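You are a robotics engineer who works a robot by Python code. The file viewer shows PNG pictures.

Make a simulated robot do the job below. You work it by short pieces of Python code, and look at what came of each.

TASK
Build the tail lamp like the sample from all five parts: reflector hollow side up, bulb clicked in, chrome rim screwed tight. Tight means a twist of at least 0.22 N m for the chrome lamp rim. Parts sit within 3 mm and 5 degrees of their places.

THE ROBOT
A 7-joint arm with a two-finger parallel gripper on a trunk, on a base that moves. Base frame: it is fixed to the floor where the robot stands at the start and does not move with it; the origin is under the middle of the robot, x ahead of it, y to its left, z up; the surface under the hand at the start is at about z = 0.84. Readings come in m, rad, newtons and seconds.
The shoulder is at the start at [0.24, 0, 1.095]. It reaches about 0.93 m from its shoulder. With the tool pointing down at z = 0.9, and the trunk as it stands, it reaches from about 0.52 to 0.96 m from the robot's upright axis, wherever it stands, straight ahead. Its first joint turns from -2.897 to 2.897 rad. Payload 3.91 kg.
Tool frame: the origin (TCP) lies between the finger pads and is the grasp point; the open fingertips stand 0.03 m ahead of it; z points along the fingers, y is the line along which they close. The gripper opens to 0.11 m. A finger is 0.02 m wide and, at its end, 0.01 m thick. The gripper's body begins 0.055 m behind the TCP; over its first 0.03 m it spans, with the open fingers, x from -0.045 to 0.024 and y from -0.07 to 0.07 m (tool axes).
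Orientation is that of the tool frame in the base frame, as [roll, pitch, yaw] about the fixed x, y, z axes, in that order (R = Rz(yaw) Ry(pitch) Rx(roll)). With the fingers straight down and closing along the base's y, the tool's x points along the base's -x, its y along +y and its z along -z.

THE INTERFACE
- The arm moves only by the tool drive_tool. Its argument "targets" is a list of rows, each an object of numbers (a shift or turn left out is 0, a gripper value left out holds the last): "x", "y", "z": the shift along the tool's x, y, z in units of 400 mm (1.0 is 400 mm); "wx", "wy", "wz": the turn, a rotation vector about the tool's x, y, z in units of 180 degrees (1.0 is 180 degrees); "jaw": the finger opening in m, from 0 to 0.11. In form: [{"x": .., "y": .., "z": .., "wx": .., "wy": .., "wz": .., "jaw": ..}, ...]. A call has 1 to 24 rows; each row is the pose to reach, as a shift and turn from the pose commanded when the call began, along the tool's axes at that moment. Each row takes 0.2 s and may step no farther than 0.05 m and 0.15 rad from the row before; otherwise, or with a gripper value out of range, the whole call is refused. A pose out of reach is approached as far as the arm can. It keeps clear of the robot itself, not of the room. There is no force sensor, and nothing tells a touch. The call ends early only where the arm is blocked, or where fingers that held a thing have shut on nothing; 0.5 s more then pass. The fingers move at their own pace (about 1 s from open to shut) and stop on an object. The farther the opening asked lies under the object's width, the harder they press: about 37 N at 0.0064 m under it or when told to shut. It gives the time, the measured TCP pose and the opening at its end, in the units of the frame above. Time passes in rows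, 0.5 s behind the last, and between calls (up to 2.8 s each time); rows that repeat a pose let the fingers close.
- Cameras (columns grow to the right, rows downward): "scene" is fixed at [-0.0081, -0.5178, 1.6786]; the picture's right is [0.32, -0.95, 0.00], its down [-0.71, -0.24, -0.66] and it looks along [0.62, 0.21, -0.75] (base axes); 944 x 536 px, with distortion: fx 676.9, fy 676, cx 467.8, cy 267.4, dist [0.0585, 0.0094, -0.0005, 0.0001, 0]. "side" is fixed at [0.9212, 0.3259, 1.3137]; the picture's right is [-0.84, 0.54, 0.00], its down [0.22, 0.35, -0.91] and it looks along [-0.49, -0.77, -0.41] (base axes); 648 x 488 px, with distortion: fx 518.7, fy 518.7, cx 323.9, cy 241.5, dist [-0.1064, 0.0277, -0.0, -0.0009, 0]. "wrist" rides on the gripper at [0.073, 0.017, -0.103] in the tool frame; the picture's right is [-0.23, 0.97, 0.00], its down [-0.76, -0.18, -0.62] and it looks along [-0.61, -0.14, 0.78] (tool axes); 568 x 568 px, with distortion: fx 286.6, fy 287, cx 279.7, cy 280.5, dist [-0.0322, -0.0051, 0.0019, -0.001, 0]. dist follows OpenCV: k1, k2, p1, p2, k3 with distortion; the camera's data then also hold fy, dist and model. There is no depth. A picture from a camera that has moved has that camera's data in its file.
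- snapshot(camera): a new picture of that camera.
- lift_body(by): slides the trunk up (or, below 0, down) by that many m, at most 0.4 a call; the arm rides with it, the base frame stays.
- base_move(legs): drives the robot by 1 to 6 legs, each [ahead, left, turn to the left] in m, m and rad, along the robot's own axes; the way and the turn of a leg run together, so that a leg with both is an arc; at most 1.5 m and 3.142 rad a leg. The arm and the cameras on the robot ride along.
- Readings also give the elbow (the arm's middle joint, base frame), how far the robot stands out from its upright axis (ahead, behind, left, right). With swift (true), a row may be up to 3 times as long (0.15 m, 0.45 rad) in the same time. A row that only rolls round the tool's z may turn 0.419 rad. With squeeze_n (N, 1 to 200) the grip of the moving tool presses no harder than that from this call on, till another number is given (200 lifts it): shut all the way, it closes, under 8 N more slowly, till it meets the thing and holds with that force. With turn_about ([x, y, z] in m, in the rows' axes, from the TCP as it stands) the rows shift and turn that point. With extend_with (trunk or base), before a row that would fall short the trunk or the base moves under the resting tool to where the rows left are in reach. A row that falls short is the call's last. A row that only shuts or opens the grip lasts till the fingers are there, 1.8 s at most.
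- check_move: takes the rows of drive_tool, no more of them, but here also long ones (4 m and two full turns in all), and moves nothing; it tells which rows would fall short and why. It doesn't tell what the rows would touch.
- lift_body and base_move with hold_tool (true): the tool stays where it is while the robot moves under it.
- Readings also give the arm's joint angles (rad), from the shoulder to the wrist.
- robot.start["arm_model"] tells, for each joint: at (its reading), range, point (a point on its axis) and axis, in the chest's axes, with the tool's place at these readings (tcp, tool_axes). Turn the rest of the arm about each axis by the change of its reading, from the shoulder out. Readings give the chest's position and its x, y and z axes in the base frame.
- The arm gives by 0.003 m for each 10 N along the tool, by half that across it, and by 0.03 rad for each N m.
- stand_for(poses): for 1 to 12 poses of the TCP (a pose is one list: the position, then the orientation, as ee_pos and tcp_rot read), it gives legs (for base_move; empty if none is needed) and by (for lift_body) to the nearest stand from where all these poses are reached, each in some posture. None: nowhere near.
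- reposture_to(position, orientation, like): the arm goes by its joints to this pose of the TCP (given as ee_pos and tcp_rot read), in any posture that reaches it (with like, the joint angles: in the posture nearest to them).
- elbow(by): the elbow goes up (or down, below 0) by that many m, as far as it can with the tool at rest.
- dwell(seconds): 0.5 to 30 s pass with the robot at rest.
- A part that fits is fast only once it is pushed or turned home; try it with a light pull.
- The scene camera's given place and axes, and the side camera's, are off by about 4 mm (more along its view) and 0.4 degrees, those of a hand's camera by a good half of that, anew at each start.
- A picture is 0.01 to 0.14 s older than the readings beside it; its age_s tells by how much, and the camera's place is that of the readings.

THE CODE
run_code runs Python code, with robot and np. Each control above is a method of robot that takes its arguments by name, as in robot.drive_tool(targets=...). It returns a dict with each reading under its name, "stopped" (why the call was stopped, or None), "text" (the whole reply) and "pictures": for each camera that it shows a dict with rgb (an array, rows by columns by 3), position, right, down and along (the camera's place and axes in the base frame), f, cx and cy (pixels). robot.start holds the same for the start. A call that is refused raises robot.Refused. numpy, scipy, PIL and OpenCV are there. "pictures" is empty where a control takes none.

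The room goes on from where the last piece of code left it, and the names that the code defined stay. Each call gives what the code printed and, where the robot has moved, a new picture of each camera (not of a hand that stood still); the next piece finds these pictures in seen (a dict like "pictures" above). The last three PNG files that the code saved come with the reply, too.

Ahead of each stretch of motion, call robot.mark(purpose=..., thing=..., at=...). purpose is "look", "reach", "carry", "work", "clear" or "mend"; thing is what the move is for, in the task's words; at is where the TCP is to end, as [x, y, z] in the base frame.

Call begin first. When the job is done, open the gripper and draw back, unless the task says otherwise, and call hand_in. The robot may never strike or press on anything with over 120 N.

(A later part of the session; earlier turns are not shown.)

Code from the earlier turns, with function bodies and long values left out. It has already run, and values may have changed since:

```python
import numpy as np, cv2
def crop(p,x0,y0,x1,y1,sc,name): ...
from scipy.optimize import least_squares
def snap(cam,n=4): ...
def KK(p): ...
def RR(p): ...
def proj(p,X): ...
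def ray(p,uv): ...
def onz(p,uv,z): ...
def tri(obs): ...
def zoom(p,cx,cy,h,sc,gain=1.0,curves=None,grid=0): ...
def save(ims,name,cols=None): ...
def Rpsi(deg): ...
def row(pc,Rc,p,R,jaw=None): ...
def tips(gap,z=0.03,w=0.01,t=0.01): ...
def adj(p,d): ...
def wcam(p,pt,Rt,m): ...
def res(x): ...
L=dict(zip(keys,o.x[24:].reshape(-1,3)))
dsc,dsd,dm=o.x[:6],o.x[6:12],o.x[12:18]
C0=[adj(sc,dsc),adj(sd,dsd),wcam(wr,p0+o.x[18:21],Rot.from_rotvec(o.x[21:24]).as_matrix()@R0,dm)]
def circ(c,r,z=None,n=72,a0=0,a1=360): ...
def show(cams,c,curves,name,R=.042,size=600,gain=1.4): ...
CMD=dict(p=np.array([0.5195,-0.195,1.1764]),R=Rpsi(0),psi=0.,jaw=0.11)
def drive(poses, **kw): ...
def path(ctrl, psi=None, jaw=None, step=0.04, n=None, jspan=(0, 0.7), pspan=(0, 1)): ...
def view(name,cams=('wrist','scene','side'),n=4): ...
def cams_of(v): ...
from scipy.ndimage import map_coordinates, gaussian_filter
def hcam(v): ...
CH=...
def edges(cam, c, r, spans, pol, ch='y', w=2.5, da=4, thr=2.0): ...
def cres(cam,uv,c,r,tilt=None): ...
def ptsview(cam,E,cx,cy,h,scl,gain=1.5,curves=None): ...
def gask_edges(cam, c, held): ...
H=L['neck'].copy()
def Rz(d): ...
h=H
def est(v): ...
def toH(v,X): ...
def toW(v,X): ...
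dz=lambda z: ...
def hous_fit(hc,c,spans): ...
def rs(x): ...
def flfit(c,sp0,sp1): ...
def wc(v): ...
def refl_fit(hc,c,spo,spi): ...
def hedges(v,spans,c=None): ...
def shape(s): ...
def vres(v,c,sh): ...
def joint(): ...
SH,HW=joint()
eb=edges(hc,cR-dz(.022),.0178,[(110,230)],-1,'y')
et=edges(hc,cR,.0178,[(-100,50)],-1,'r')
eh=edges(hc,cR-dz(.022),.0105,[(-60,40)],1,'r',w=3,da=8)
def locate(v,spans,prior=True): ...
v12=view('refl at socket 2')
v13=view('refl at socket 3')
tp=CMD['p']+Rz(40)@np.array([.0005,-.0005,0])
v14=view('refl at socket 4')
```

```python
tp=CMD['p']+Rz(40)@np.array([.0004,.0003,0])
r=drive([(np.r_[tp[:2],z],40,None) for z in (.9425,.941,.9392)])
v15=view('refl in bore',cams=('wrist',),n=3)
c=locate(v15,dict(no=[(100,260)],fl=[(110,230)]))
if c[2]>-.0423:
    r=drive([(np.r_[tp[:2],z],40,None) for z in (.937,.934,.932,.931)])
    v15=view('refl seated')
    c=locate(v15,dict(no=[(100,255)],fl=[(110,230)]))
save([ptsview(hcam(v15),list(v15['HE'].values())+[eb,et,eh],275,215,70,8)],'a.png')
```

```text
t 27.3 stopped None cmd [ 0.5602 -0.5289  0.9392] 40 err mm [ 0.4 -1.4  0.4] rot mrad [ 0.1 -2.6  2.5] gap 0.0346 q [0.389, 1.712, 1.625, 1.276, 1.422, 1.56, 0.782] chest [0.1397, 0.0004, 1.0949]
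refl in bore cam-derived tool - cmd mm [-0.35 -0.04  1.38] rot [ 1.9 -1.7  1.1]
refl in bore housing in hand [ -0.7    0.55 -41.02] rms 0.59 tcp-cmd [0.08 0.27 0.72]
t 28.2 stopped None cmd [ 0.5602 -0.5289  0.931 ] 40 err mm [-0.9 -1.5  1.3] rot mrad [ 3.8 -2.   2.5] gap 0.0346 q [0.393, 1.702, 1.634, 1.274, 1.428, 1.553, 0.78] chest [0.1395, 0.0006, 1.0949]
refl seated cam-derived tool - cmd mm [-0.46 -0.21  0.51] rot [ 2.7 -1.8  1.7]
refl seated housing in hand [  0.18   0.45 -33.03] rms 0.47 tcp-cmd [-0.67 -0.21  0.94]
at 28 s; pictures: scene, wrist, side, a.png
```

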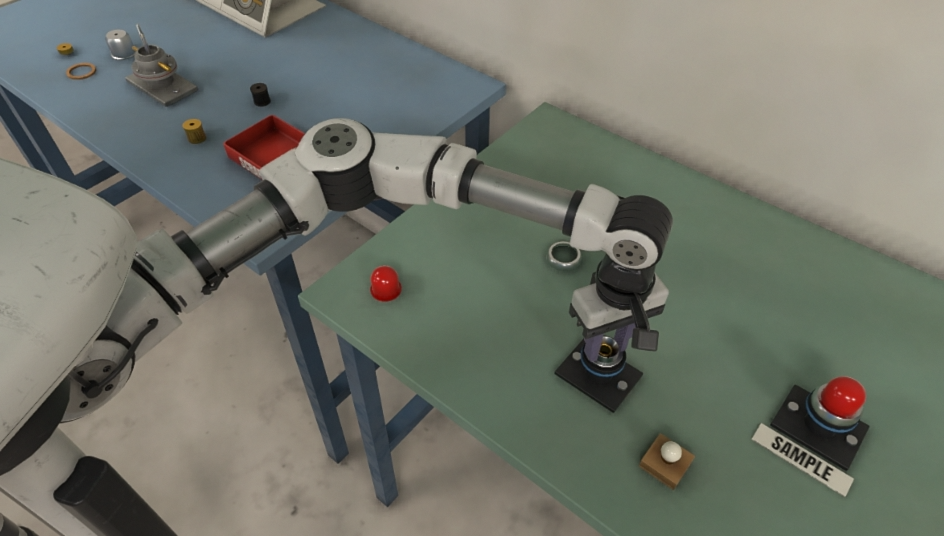

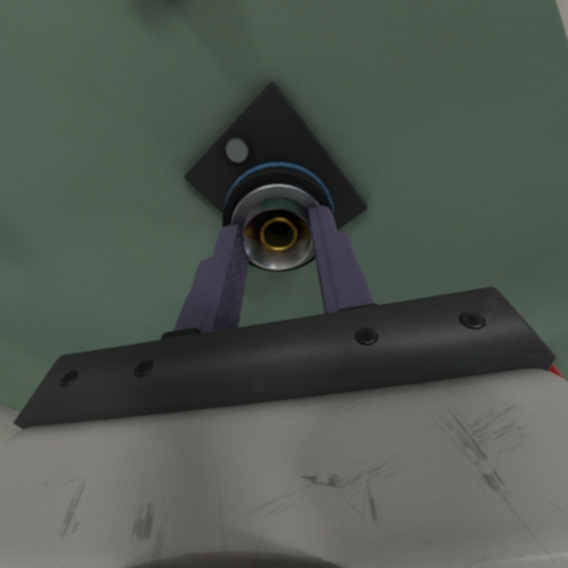

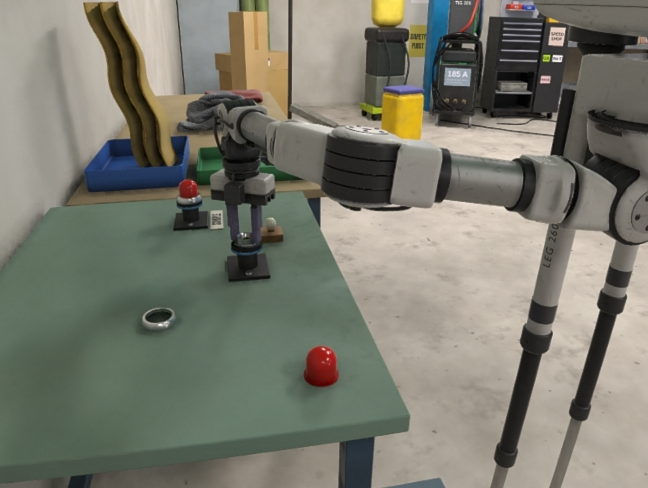

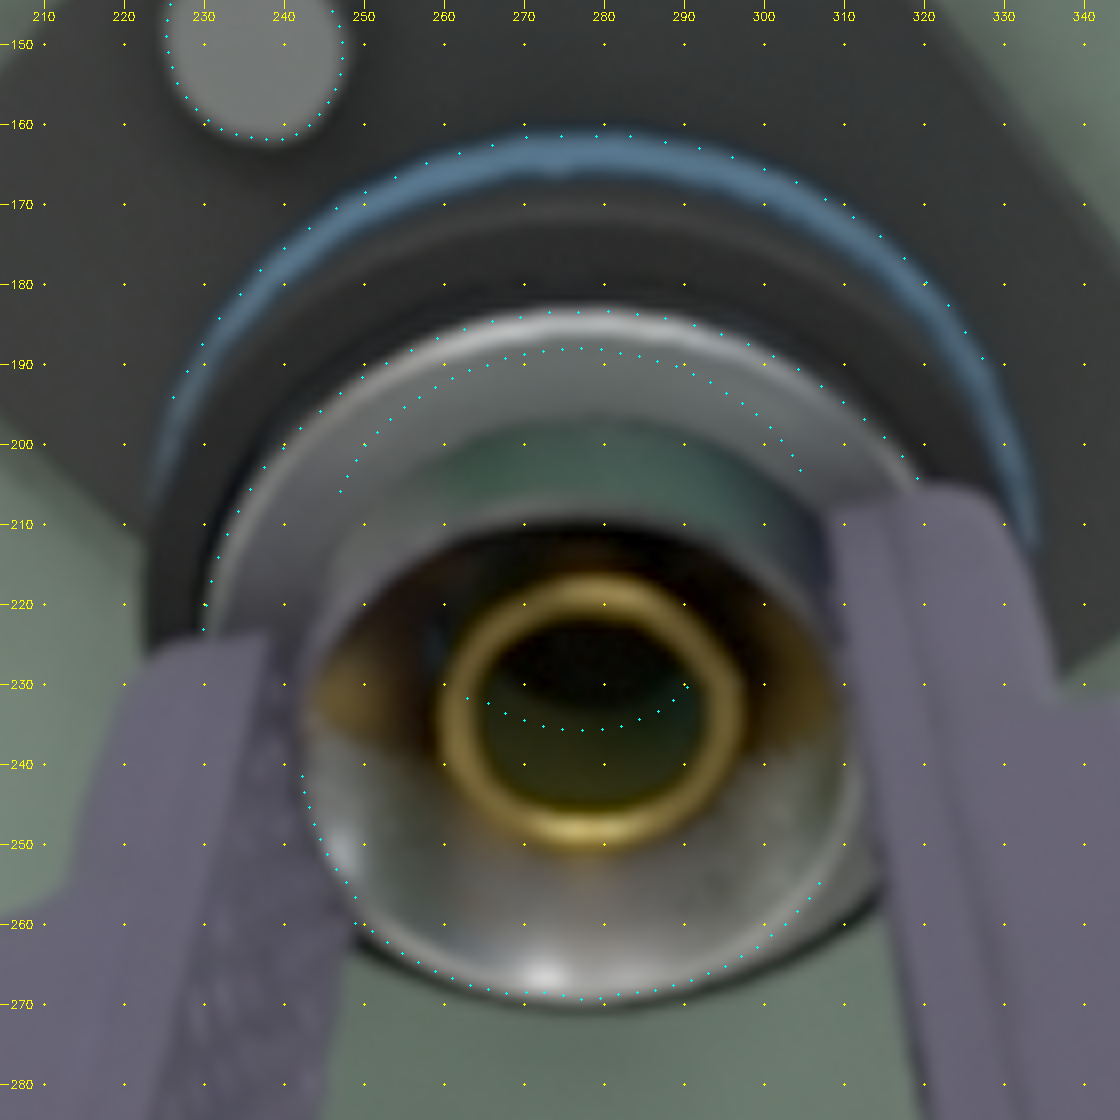

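```python
B=L['bulb']+[.0004,-.001,0]
p=CMD['p'].copy()
robot.mark(purpose='clear',thing='reflector',at=[float(p[0]),float(p[1]),0.97])
r=drive([(p,40,.046)])
robot.mark(purpose='reach',thing='bulb',at=[float(B[0]),float(B[1]),0.898])
tp=np.array([B[0],B[1],.922])
r=drive(path([(p[0],p[1],1.01),(tp[0],tp[1],.99),tp],step=.035))
v16=view('bulb hover')
C=[adj(v16['scene'],dsc),adj(v16['side'],dsd),wc(v16)]
def sph(cam,c,r,rz=None):
    rz=rz or r; S=np.array([r,r,rz]); d=(cam['position']-c)/S; D=np.linalg.norm(d); d/=D
    a=np.cross(d,[0,0,1]);a/=np.linalg.norm(a);b=np.cross(d,a);t=np.linspace(0,2*np.pi,48,endpoint=False)[:,None]
    return c+S*(d/D+np.sqrt(1-1/D**2)*(a*np.cos(t)+b*np.sin(t)))
ims=[]
for cm,b in((C0[0],L['bulb']),(C0[1],L['bulb']),(C[2],B)):
    uv=proj(cm,b)[0]; hh=int(.035*cm['f']/((b-cm['position'])@cm['along']))+1
    ims.append(zoom(cm,uv[0],uv[1],hh,int(round(300/hh)),1.2,[sph(cm,b,.0128,.015)]))
save(ims,'a.png')
show(C[:2],[h[0],h[1],.90],[circ(H,.0178,.911)],'b.png',R=.05,size=800)
```

```text
t 29.0 stopped None cmd [ 0.5602 -0.5289  0.931 ] 40 err mm [-2.2 -0.5  0.8] rot mrad [ 2.1 -3.4  2.5] gap 0.0459 q [0.391, 1.702, 1.634, 1.276, 1.429, 1.552, 0.78] chest [0.1397, 0.0004, 1.0949]
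t 31.3 stopped None cmd [ 0.4534 -0.6375  0.922 ] 40.0 err mm [ 0.3 -0.9  0.8] rot mrad [ 3.8 -2.   2.5] gap 0.0459 q [0.782, 1.672, 1.662, 0.937, 1.436, 1.56, 0.73] chest [0.1397, 0.0004, 1.0949]
bulb hover cam-derived tool - cmd mm [-0.98  0.13 -0.39] rot [ 4.5 -0.8 -0.1]
at 31 s; pictures: scene, wrist, side, a.png, b.png
```

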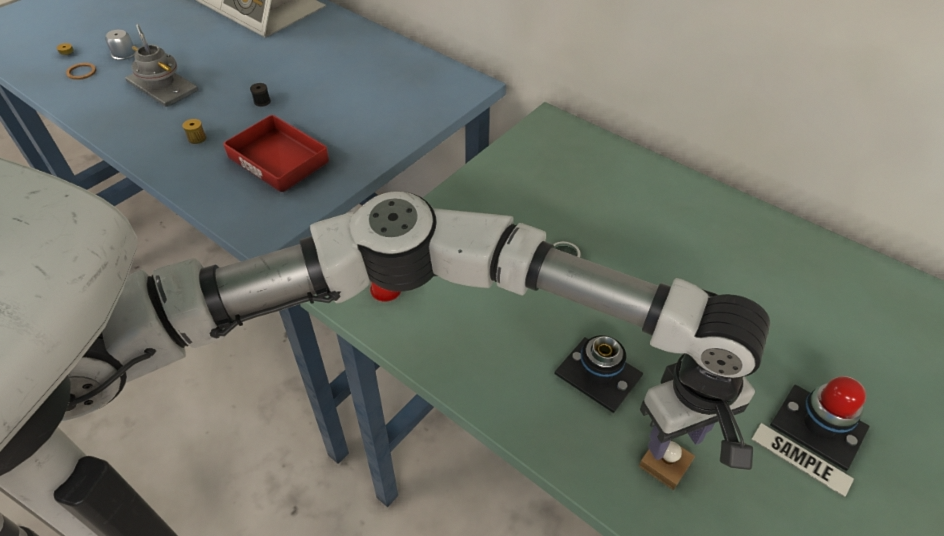

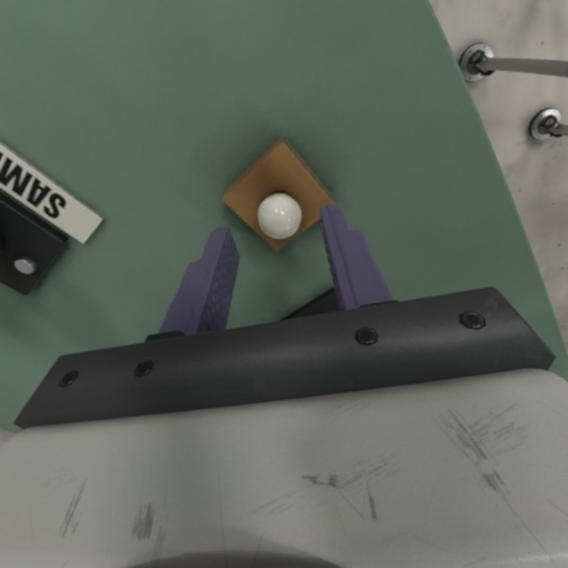

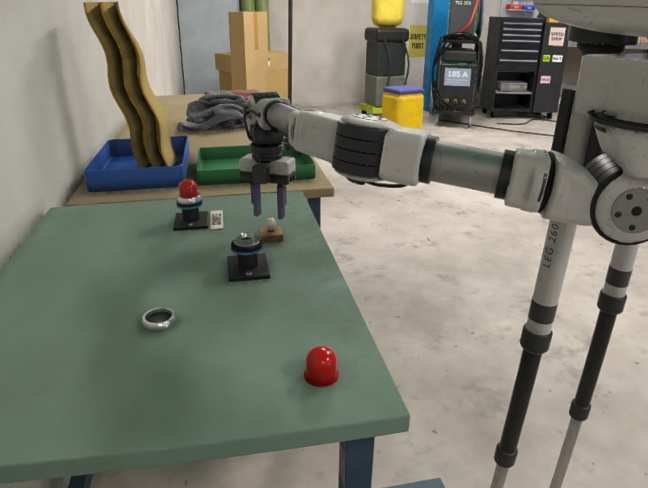

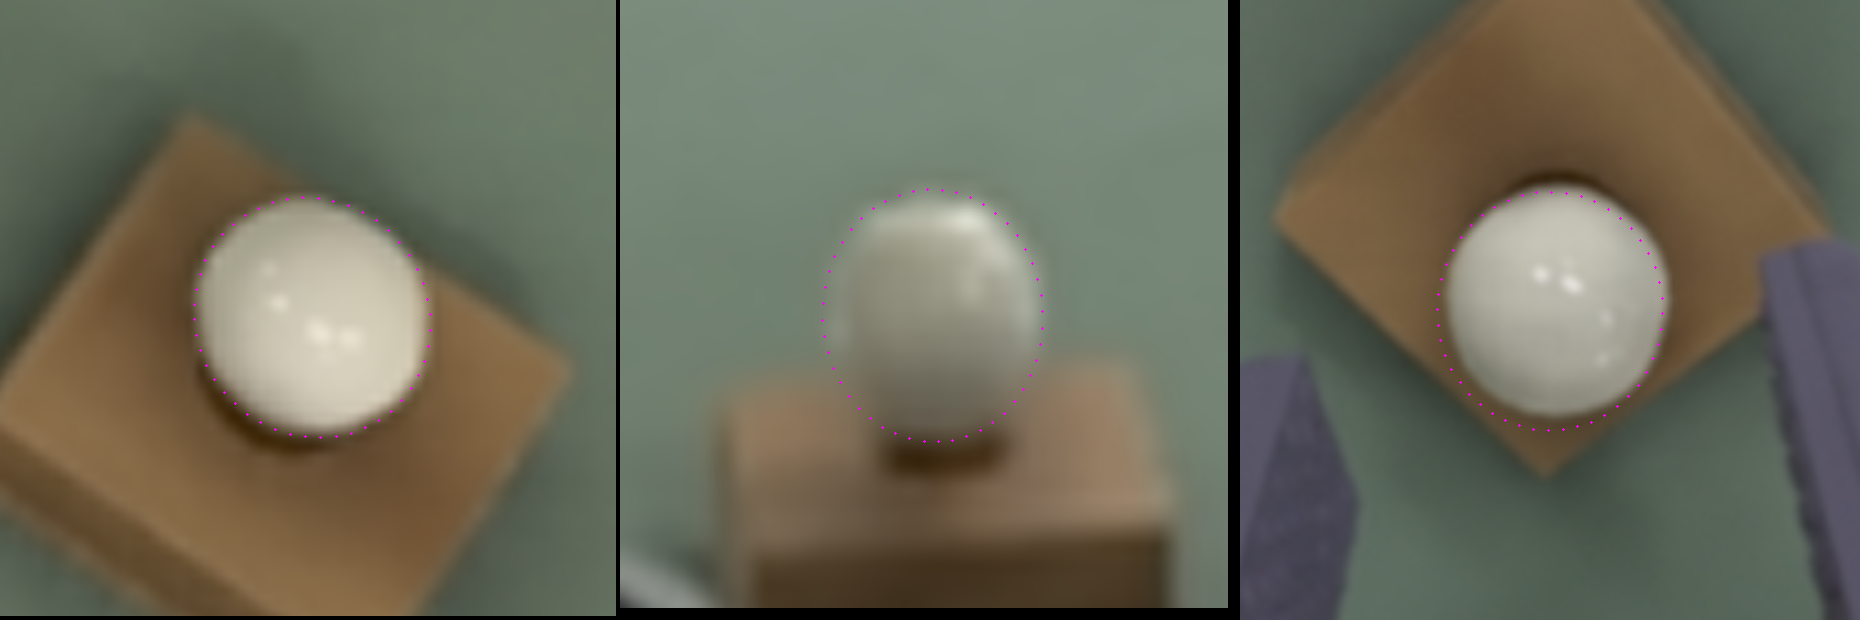

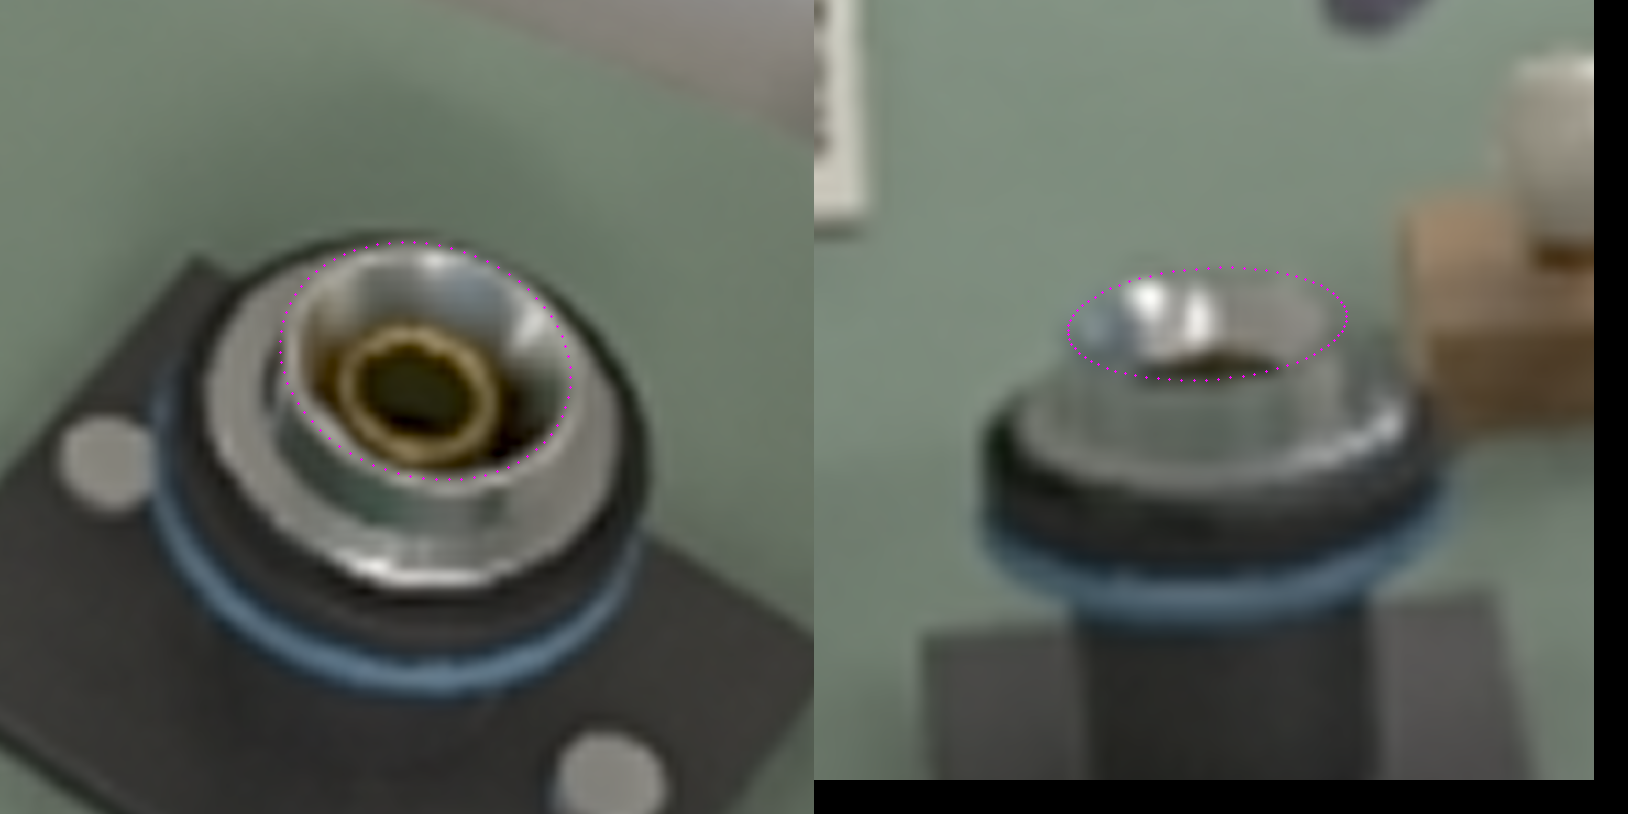

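```python
def curve_edges(cam,P3,pol,ch='y',w=3,thr=3,mask=None):
    img=gaussian_filter(cam['rgbf']@np.array(CH[ch]),.5)
    u=proj(cam,P3); t=np.roll(u,-1,0)-np.roll(u,1,0); n=np.c_[t[:,1],-t[:,0]]; n/=np.linalg.norm(n,axis=1)[:,None]; n*=np.sign(((u-u.mean(0))*n).sum(1))[:,None]
    ss=np.arange(-w,w+.01,.1);out=[]
    for k,(ui,ni) in enumerate(zip(u,n)):
        if mask is not None and not mask(ni): continue
        x0,y0=int(ui[0])-12,int(ui[1])-12; sub=img[y0:y0+25,x0:x0+25]; q=ui+ss[:,None]*ni-[x0,y0]
        g=pol*(map_coordinates(sub,(q+.5*ni).T[::-1],order=3)-map_coordinates(sub,(q-.5*ni).T[::-1],order=3)); i=np.argmax(g)
        if 0<i<len(ss)-1 and g[i]>thr: out.append((k,ui+ss[i]*ni,ni))
    return np.array([a[0] for a in out]),np.array([a[1] for a in out]),np.array([a[2] for a in out])
def bulb_fit(v,c,r=None):
    hc=hcam(v); c=np.array(c,float); rr=r or .0128
    for w in (4,2):
        k,u,n=curve_edges(hc,sph(hc,c,rr,rr*1.12),-1,'b',w=w,thr=8)
        if r is None:
            o=least_squares(lambda x:((proj(hc,sph(hc,np.r_[x[:2],c[2]],x[2],x[2]*1.12))[k]-u)*n).sum(1),[c[0],c[1],rr],x_scale=.001,loss='soft_l1',f_scale=.3); c[:2]=o.x[:2]; rr=o.x[2]
        else:
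            o=least_squares(lambda x:((proj(hc,sph(hc,x,rr,rr*1.12))[k]-u)*n).sum(1),c,x_scale=.001,loss='soft_l1',f_scale=.3); c=o.x
    print('bulb',(c*1e3).round(2),'r',round(rr*1e3,2),o.fun.std().round(2)); return c,u
c,u=bulb_fit(v16,toH(v16,B))
gp=CMD['p']+Rz(40)@np.array([c[0],c[1],0]); gp[2]=.898
r=drive(path([gp+dz(.008),gp],n=4,jaw=.034))
v17=view('bulb around',cams=('wrist',))
c,u=bulb_fit(v17,[0,0,toH(v17,B)[2]])
save([ptsview(hcam(v17),[u],277,228,50,10)],'a.png')
```

```text
bulb [ -0.57   1.06 -48.29] r 12.39 0.18
t 32.3 stopped None cmd [ 0.4523 -0.637   0.898 ] 40.0 err mm [ 1.1 -0.3  1.3] rot mrad [ 4.6 -1.4  4.5] gap 0.0334 q [0.778, 1.642, 1.677, 0.948, 1.452, 1.529, 0.721] chest [0.1397, 0.0004, 1.0949]
bulb around cam-derived tool - cmd mm [ 1.8  -0.23  1.21] rot [ 5.4 -0.3  2.7]
bulb [ -0.15  -0.43 -25.34] r 12.35 0.28
at 32 s; pictures: scene, wrist, side, a.png
```

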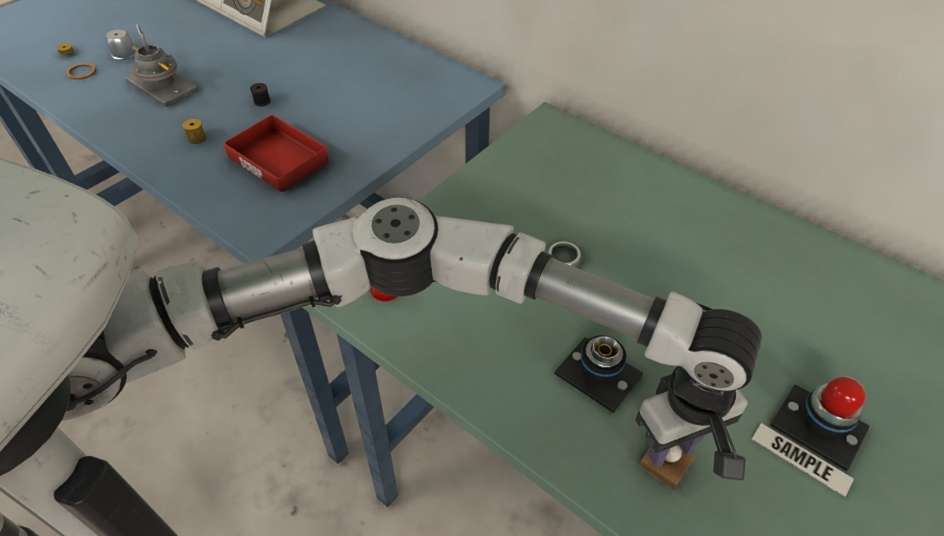

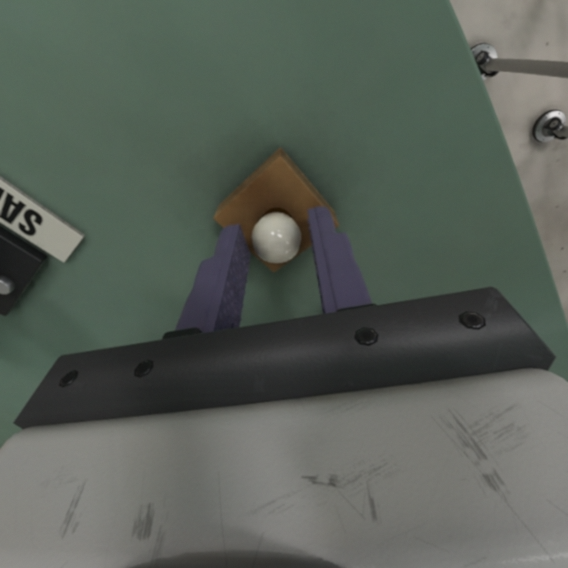

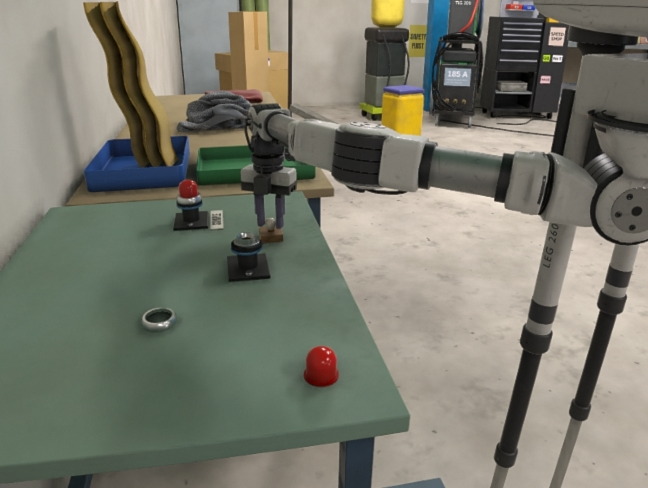

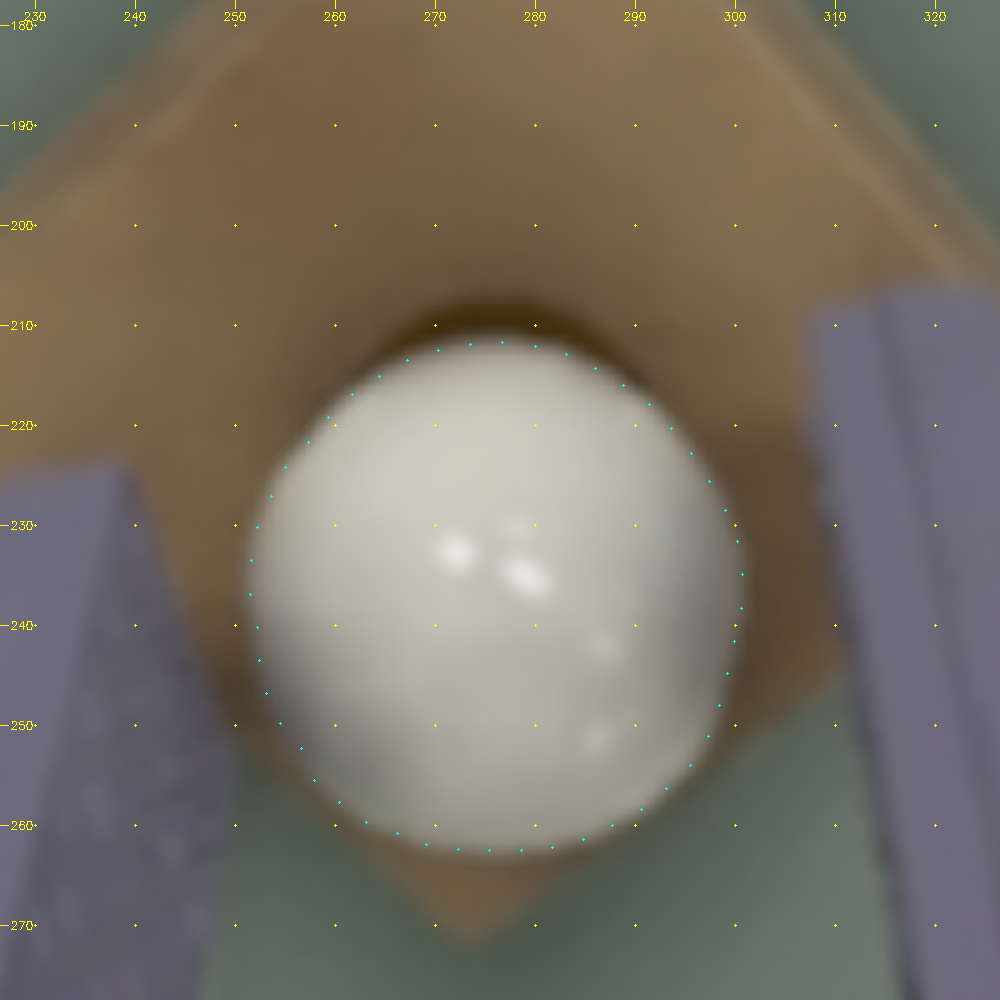

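```python
gp=CMD['p']+Rz(40)@np.array([0,-.0002,-.0017])
r=drive([(gp,40,None),(gp,40,0.0)],squeeze_n=20)
v18=view('bulb grip')
cB,uB=bulb_fit(v18,[0,0,toH(v18,B)[2]])
save([ptsview(hcam(v18),[uB],277,228,50,8),zoom(v18['side'],270,222,25,16,1.3)],'a.png')
```

```text
t 33.6 stopped None cmd [ 0.4524 -0.6372  0.8963] 40 err mm [ 0.3 -0.7  0.4] rot mrad [ 4.6 -1.4  4.5] gap 0.0231 q [0.778, 1.639, 1.679, 0.948, 1.454, 1.525, 0.721] chest [0.1397, 0.0004, 1.0949]
bulb grip cam-derived tool - cmd mm [-0.41  0.22  0.52] rot [6.3 1.4 2.8]
bulb [ -0.14  -0.08 -22.85] r 12.32 0.4
at 34 s; pictures: scene, wrist, side, a.png
```

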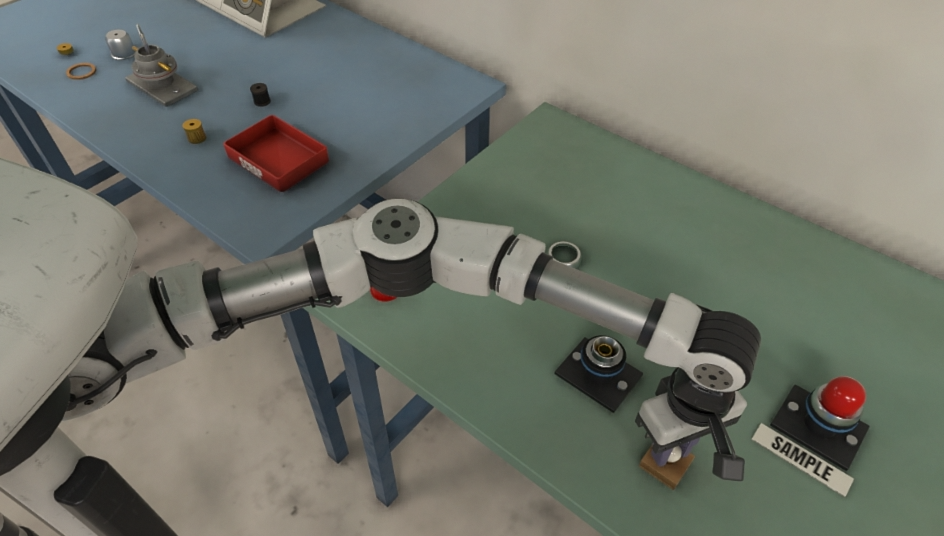

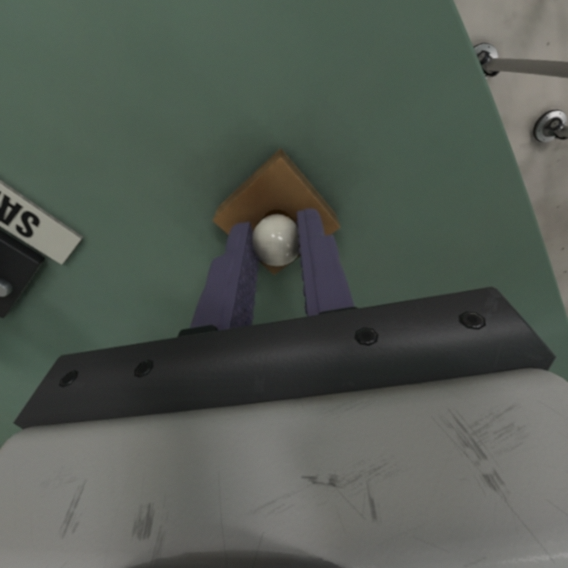

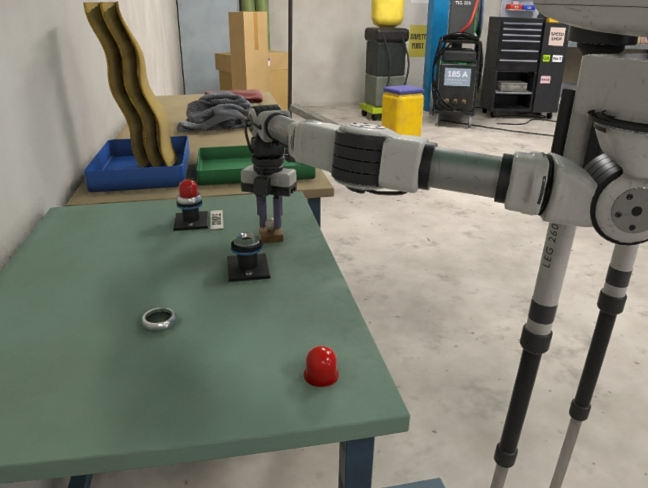

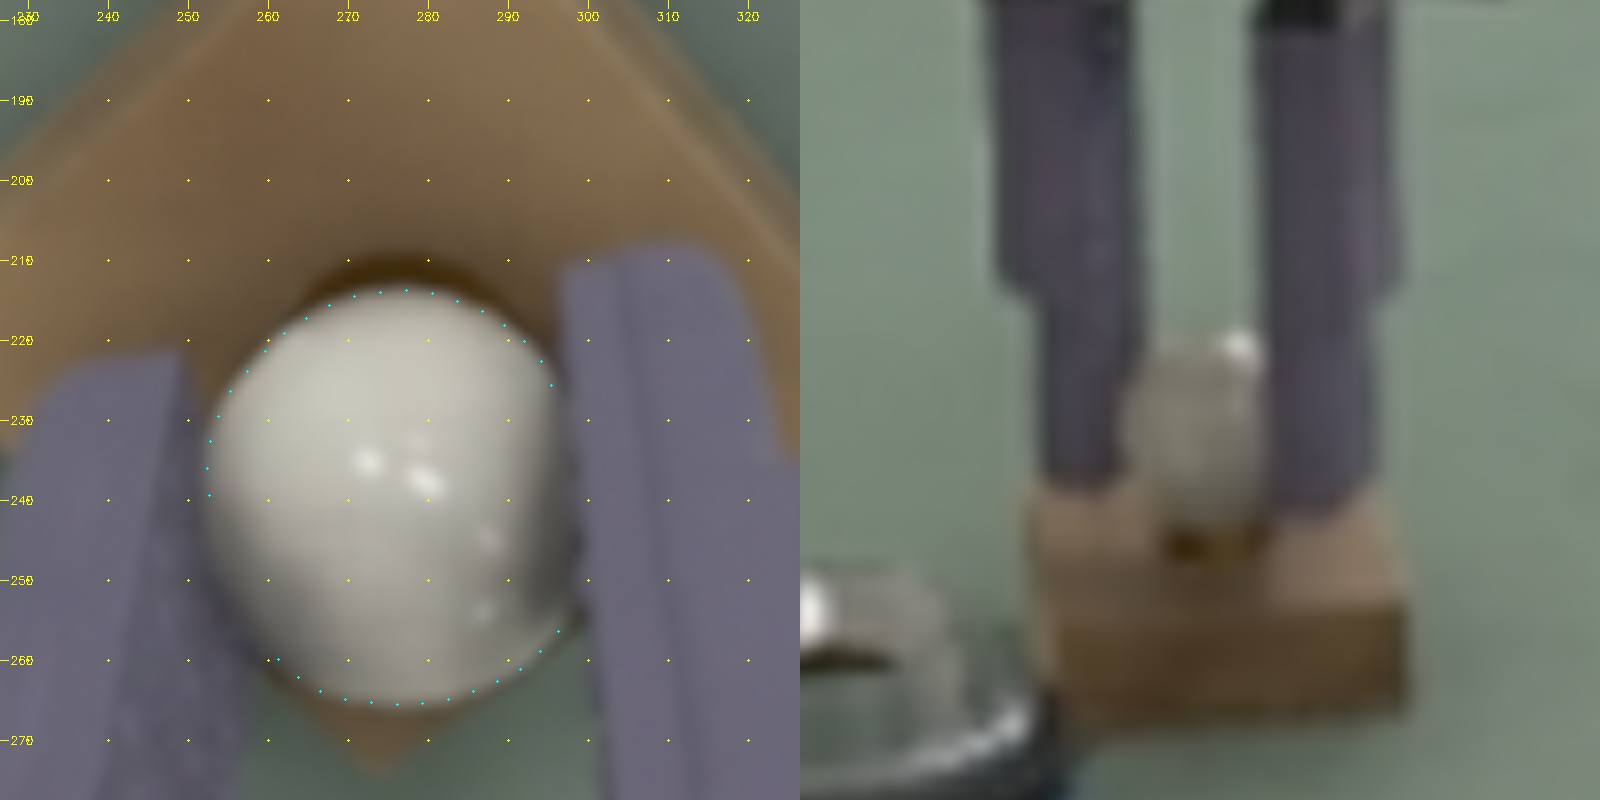

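```python
p=CMD['p'].copy(); tp=np.array([HW[0]+.0001,HW[1]-.0002,.974])
robot.mark(purpose='carry',thing='bulb',at=[float(tp[0]),float(tp[1]),0.945])
ps=path([p+dz(.05),p+dz(.10),p+dz(.13),(tp[0],tp[1],1.03),tp],n=14)
print([(q[0]-p).round(4) for q in ps[:5]])
r=drive(ps)
v19=view('bulb over housing')
locate(v19,dict(no=[(90,265)],fl=[(100,235)]))
hc=hcam(v19)
save([ptsview(hc,list(v19['HE'].values())+[uB],277,205,70,8,gain=1.7,curves=[circ([0,0,-.054],.007)])],'a.png')
C=cams_of(v19)
show(C[:2],[h[0],h[1],.925],[circ(H,.007,.92),circ(H,.007,.935)],'b.png',R=.045,size=800)
```

```text
[array([0.    , 0.    , 0.0037]), array([0.    , 0.    , 0.0141]), array([0.0001, 0.0001, 0.0302]), array([0.0009, 0.0009, 0.0506]), array([0.0041, 0.0042, 0.0739])]
t 36.7 stopped None cmd [ 0.5595 -0.5288  0.974 ] 40.0 err mm [ 0.1 -2.2 -0.7] rot mrad [ 4.6 -1.4  4.5] gap 0.0231 q [0.396, 1.756, 1.593, 1.251, 1.389, 1.611, 0.791] chest [0.1397, 0.0004, 1.0948]
bulb over housing cam-derived tool - cmd mm [ 0.98  0.09 -0.39] rot [ 5.2 -0.5  3. ]
bulb over housing housing in hand [ -1.14   0.24 -75.16] rms 0.37 tcp-cmd [0.92 0.75 0.06]
at 37 s; pictures: scene, wrist, side, a.png, b.png
```

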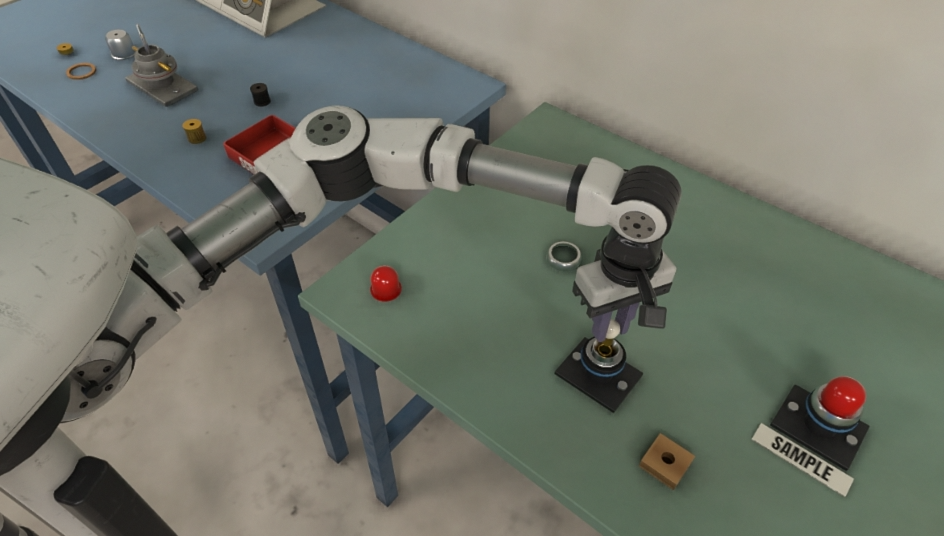

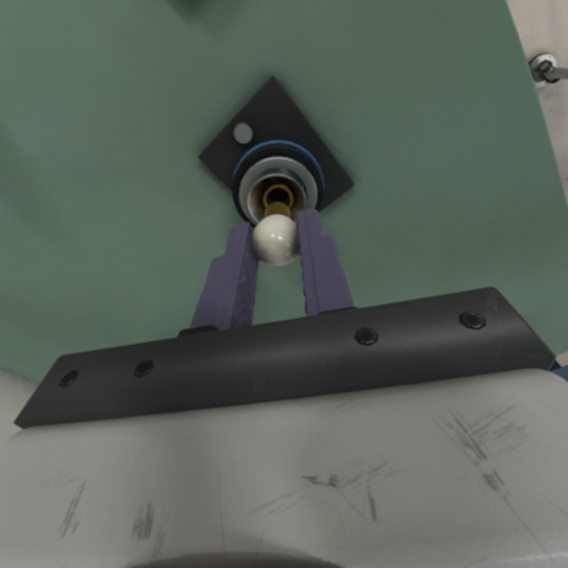

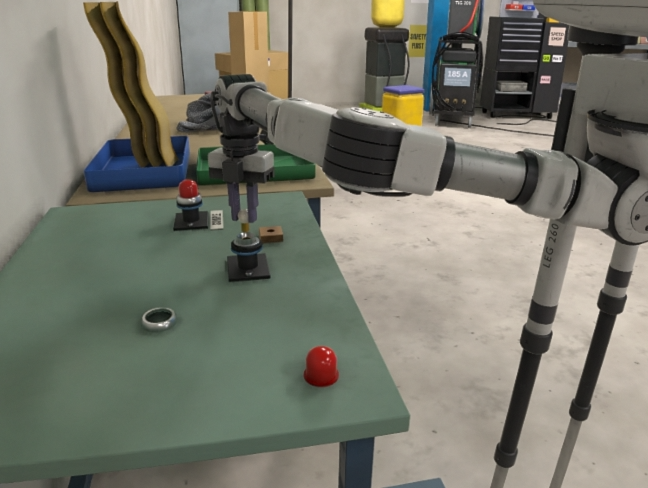

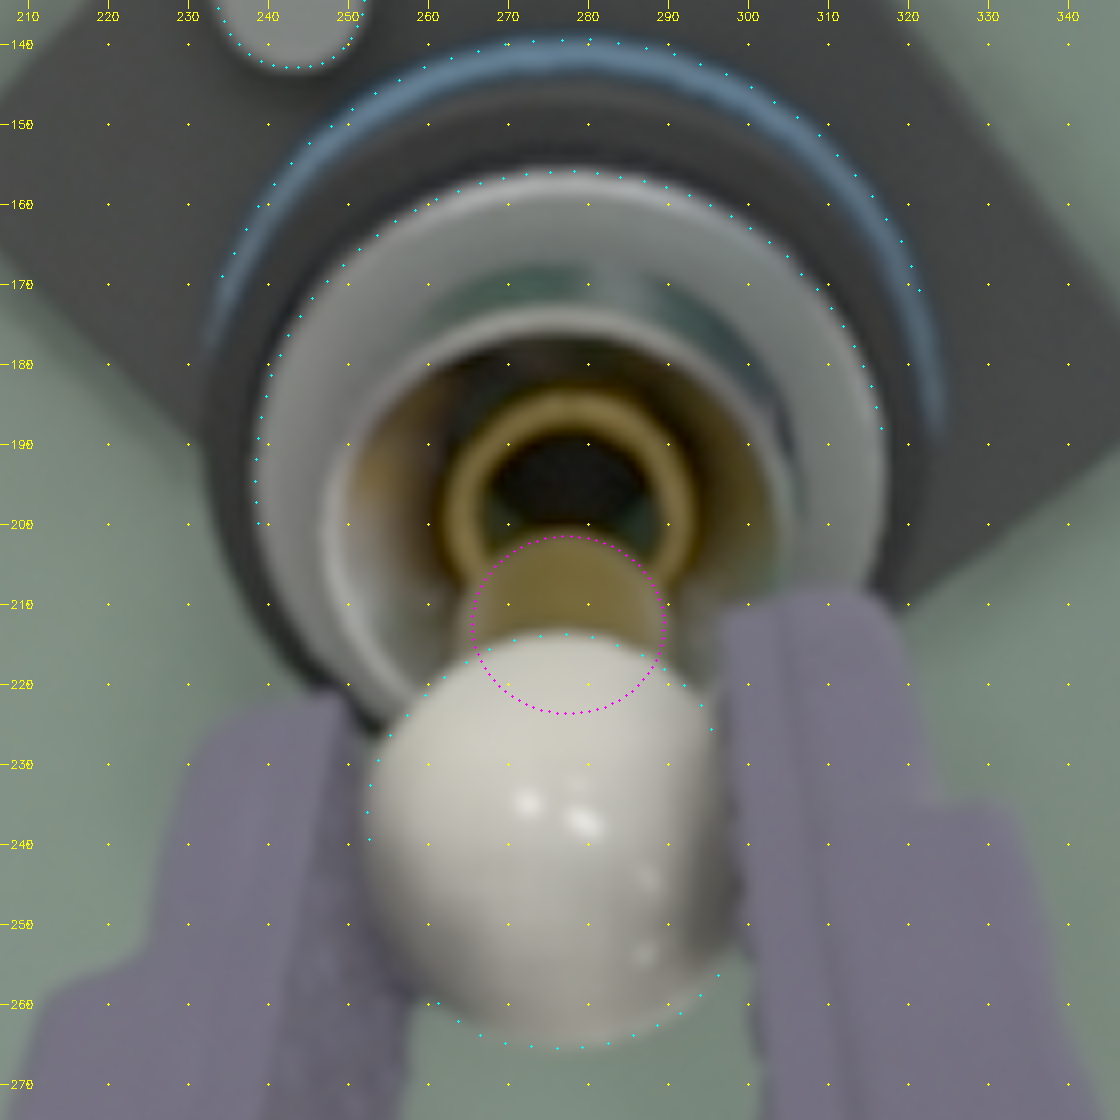

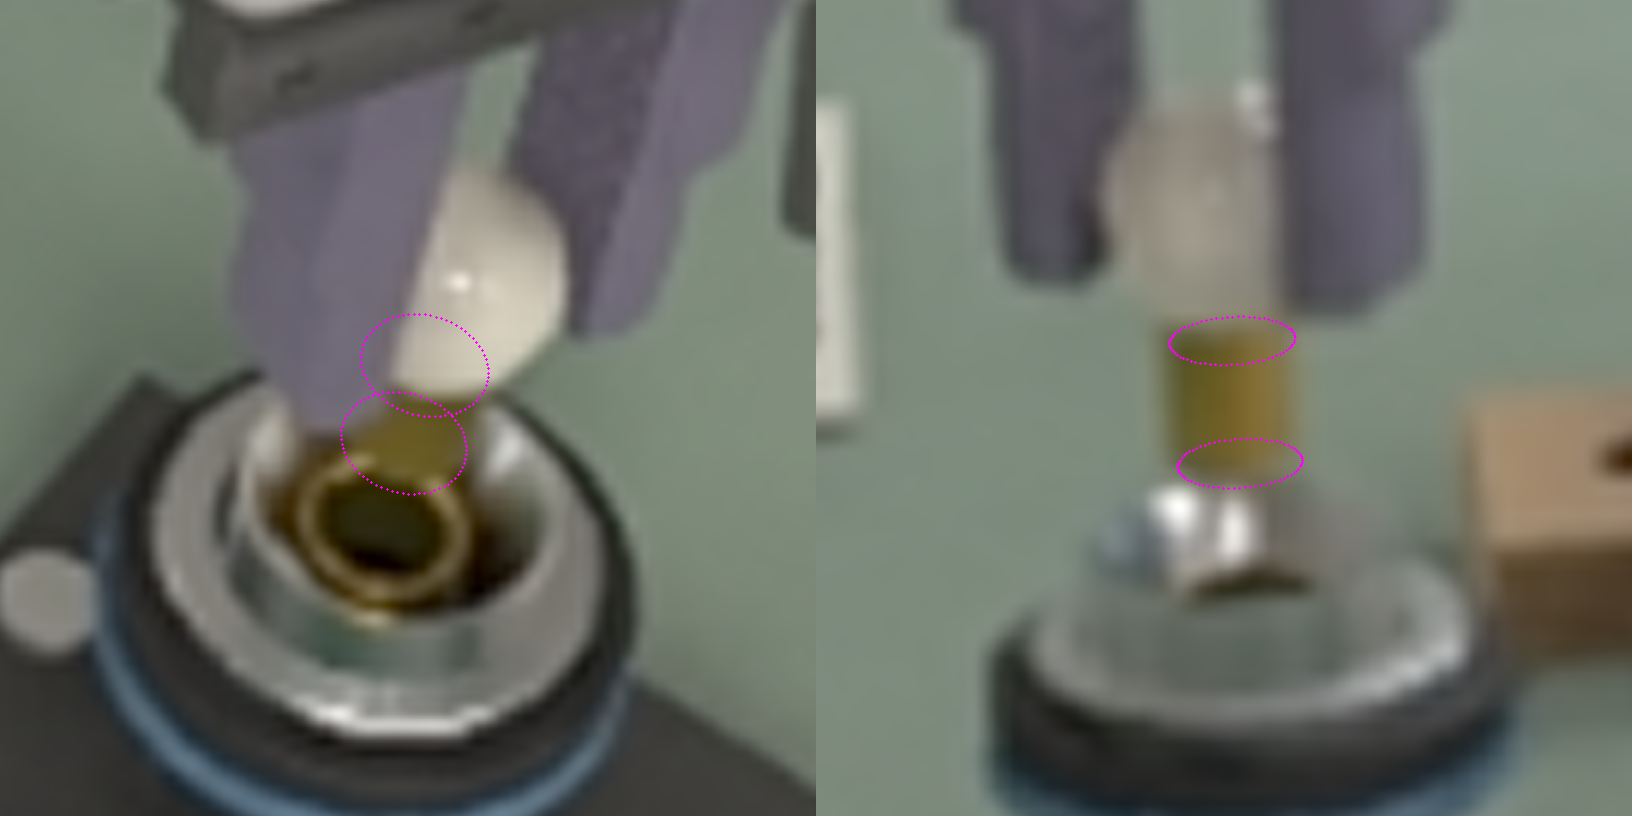

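```python
tp=CMD['p']+Rz(40)@np.array([-.0007,.0002,0])
r=drive([(np.r_[tp[:2],z],40,None) for z in (.971,.965,.9605,.9587)])
v20=view('bulb at socket')
c=locate(v20,dict(no=[(90,265)],fl=[(100,235)],so=[(80,260)]))
hc=hcam(v20)
save([ptsview(hc,list(v20['HE'].values())+[uB],277,215,50,11,gain=1.7,curves=[circ([-.0002,0,-.054],.0073)])],'a.png')
```

```text
t 37.8 stopped None cmd [ 0.5589 -0.5291  0.9587] 40 err mm [ 1.  -1.8  1.3] rot mrad [ 3.9 -0.6  1.5] gap 0.0231 q [0.398, 1.737, 1.607, 1.255, 1.403, 1.592, 0.789] chest [0.1397, 0.0004, 1.0949]
bulb at socket cam-derived tool - cmd mm [ 2.07 -0.34  0.8 ] rot [7.  0.7 1.5]
bulb at socket housing in hand [  0.67   1.35 -60.56] rms 0.51 tcp-cmd [ 0.92 -0.97  0.76]
at 38 s; pictures: scene, wrist, side, a.png
```

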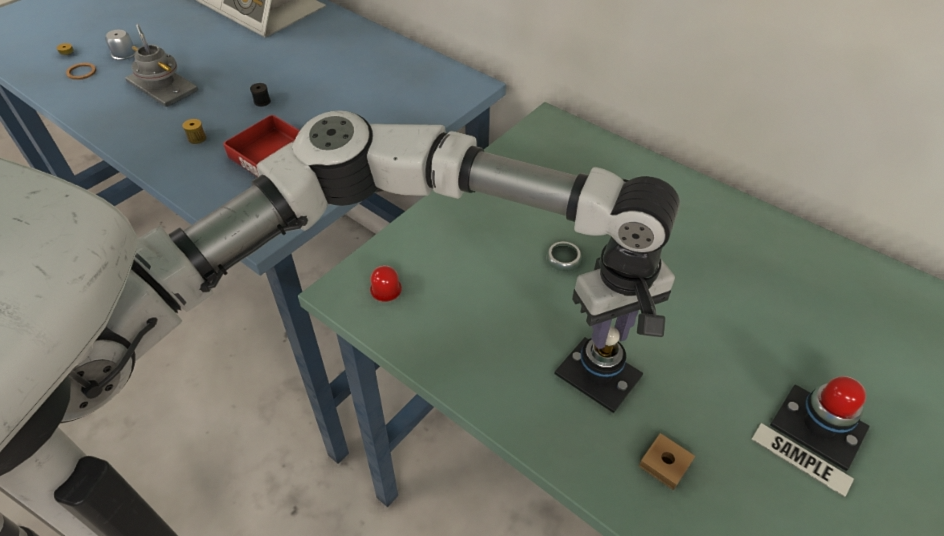

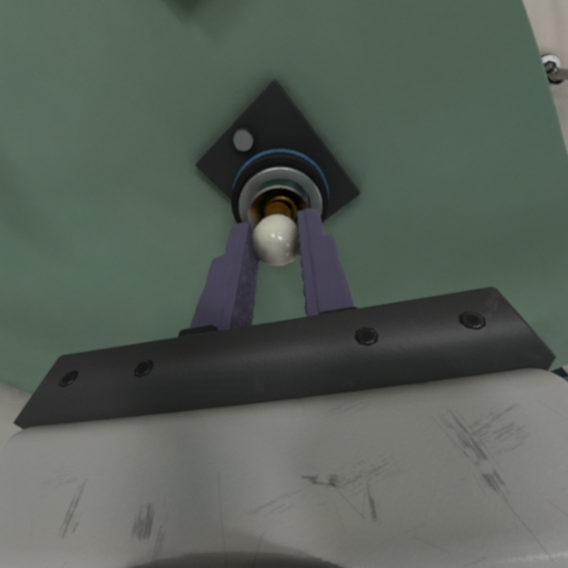

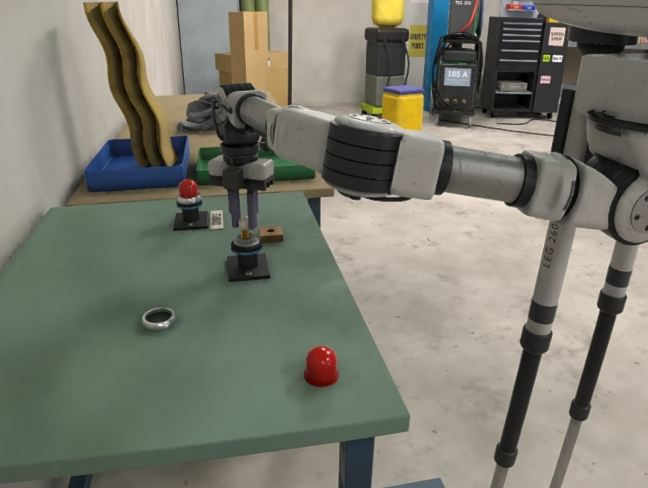

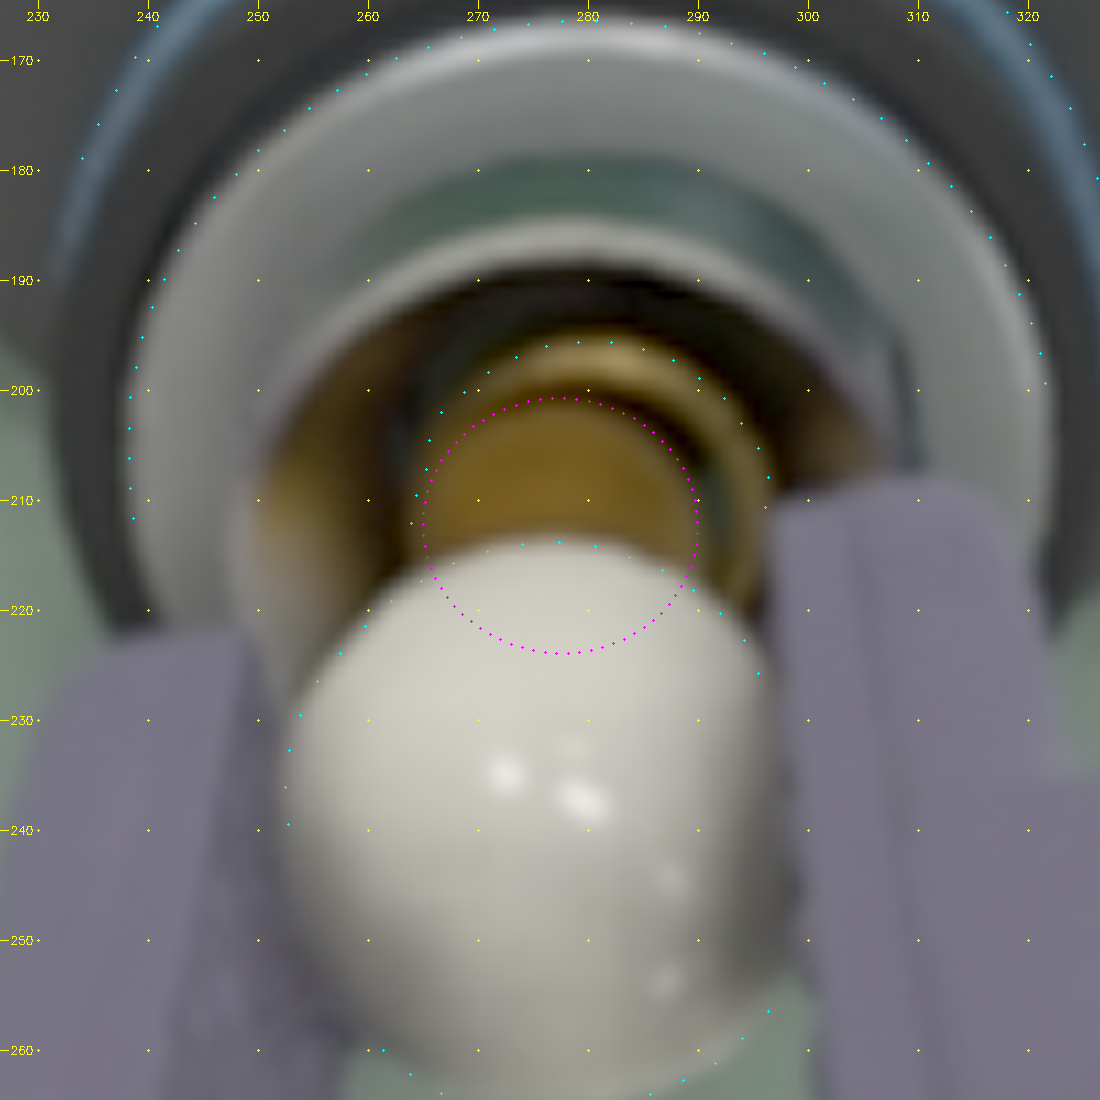

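```python
tgt=np.array([-.0001,-.0002])
d=(c[:2]-tgt)*.85
tp=CMD['p']+Rz(40)@np.r_[d,0]; tp[2]=.958
r=drive([(tp,40,None)])
v21=view('bulb at socket 2',cams=('wrist',))
c=locate(v21,dict(no=[(90,265)],fl=[(100,235)],so=[(80,260)]))
hc=hcam(v21)
save([ptsview(hc,list(v21['HE'].values())+[uB],277,215,40,11,gain=1.7,curves=[circ([-.0002,0,-.054],.0073)])],'a.png')
```

```text
t 38.4 stopped None cmd [ 0.5585 -0.5277  0.958 ] 40 err mm [ 0.5 -2.1  0.2] rot mrad [3.3 0.1 2.5] gap 0.0231 q [0.393, 1.735, 1.607, 1.265, 1.405, 1.588, 0.785] chest [0.1397, 0.0004, 1.0949]
bulb at socket 2 cam-derived tool - cmd mm [ 2.05 -0.36 -0.59] rot [ 5.7 -1.7  2.1]
bulb at socket 2 housing in hand [ -0.28  -0.07 -59.03] rms 0.4 tcp-cmd [ 1.08 -0.7  -0.07]
at 38 s; pictures: scene, wrist, side, a.png
```

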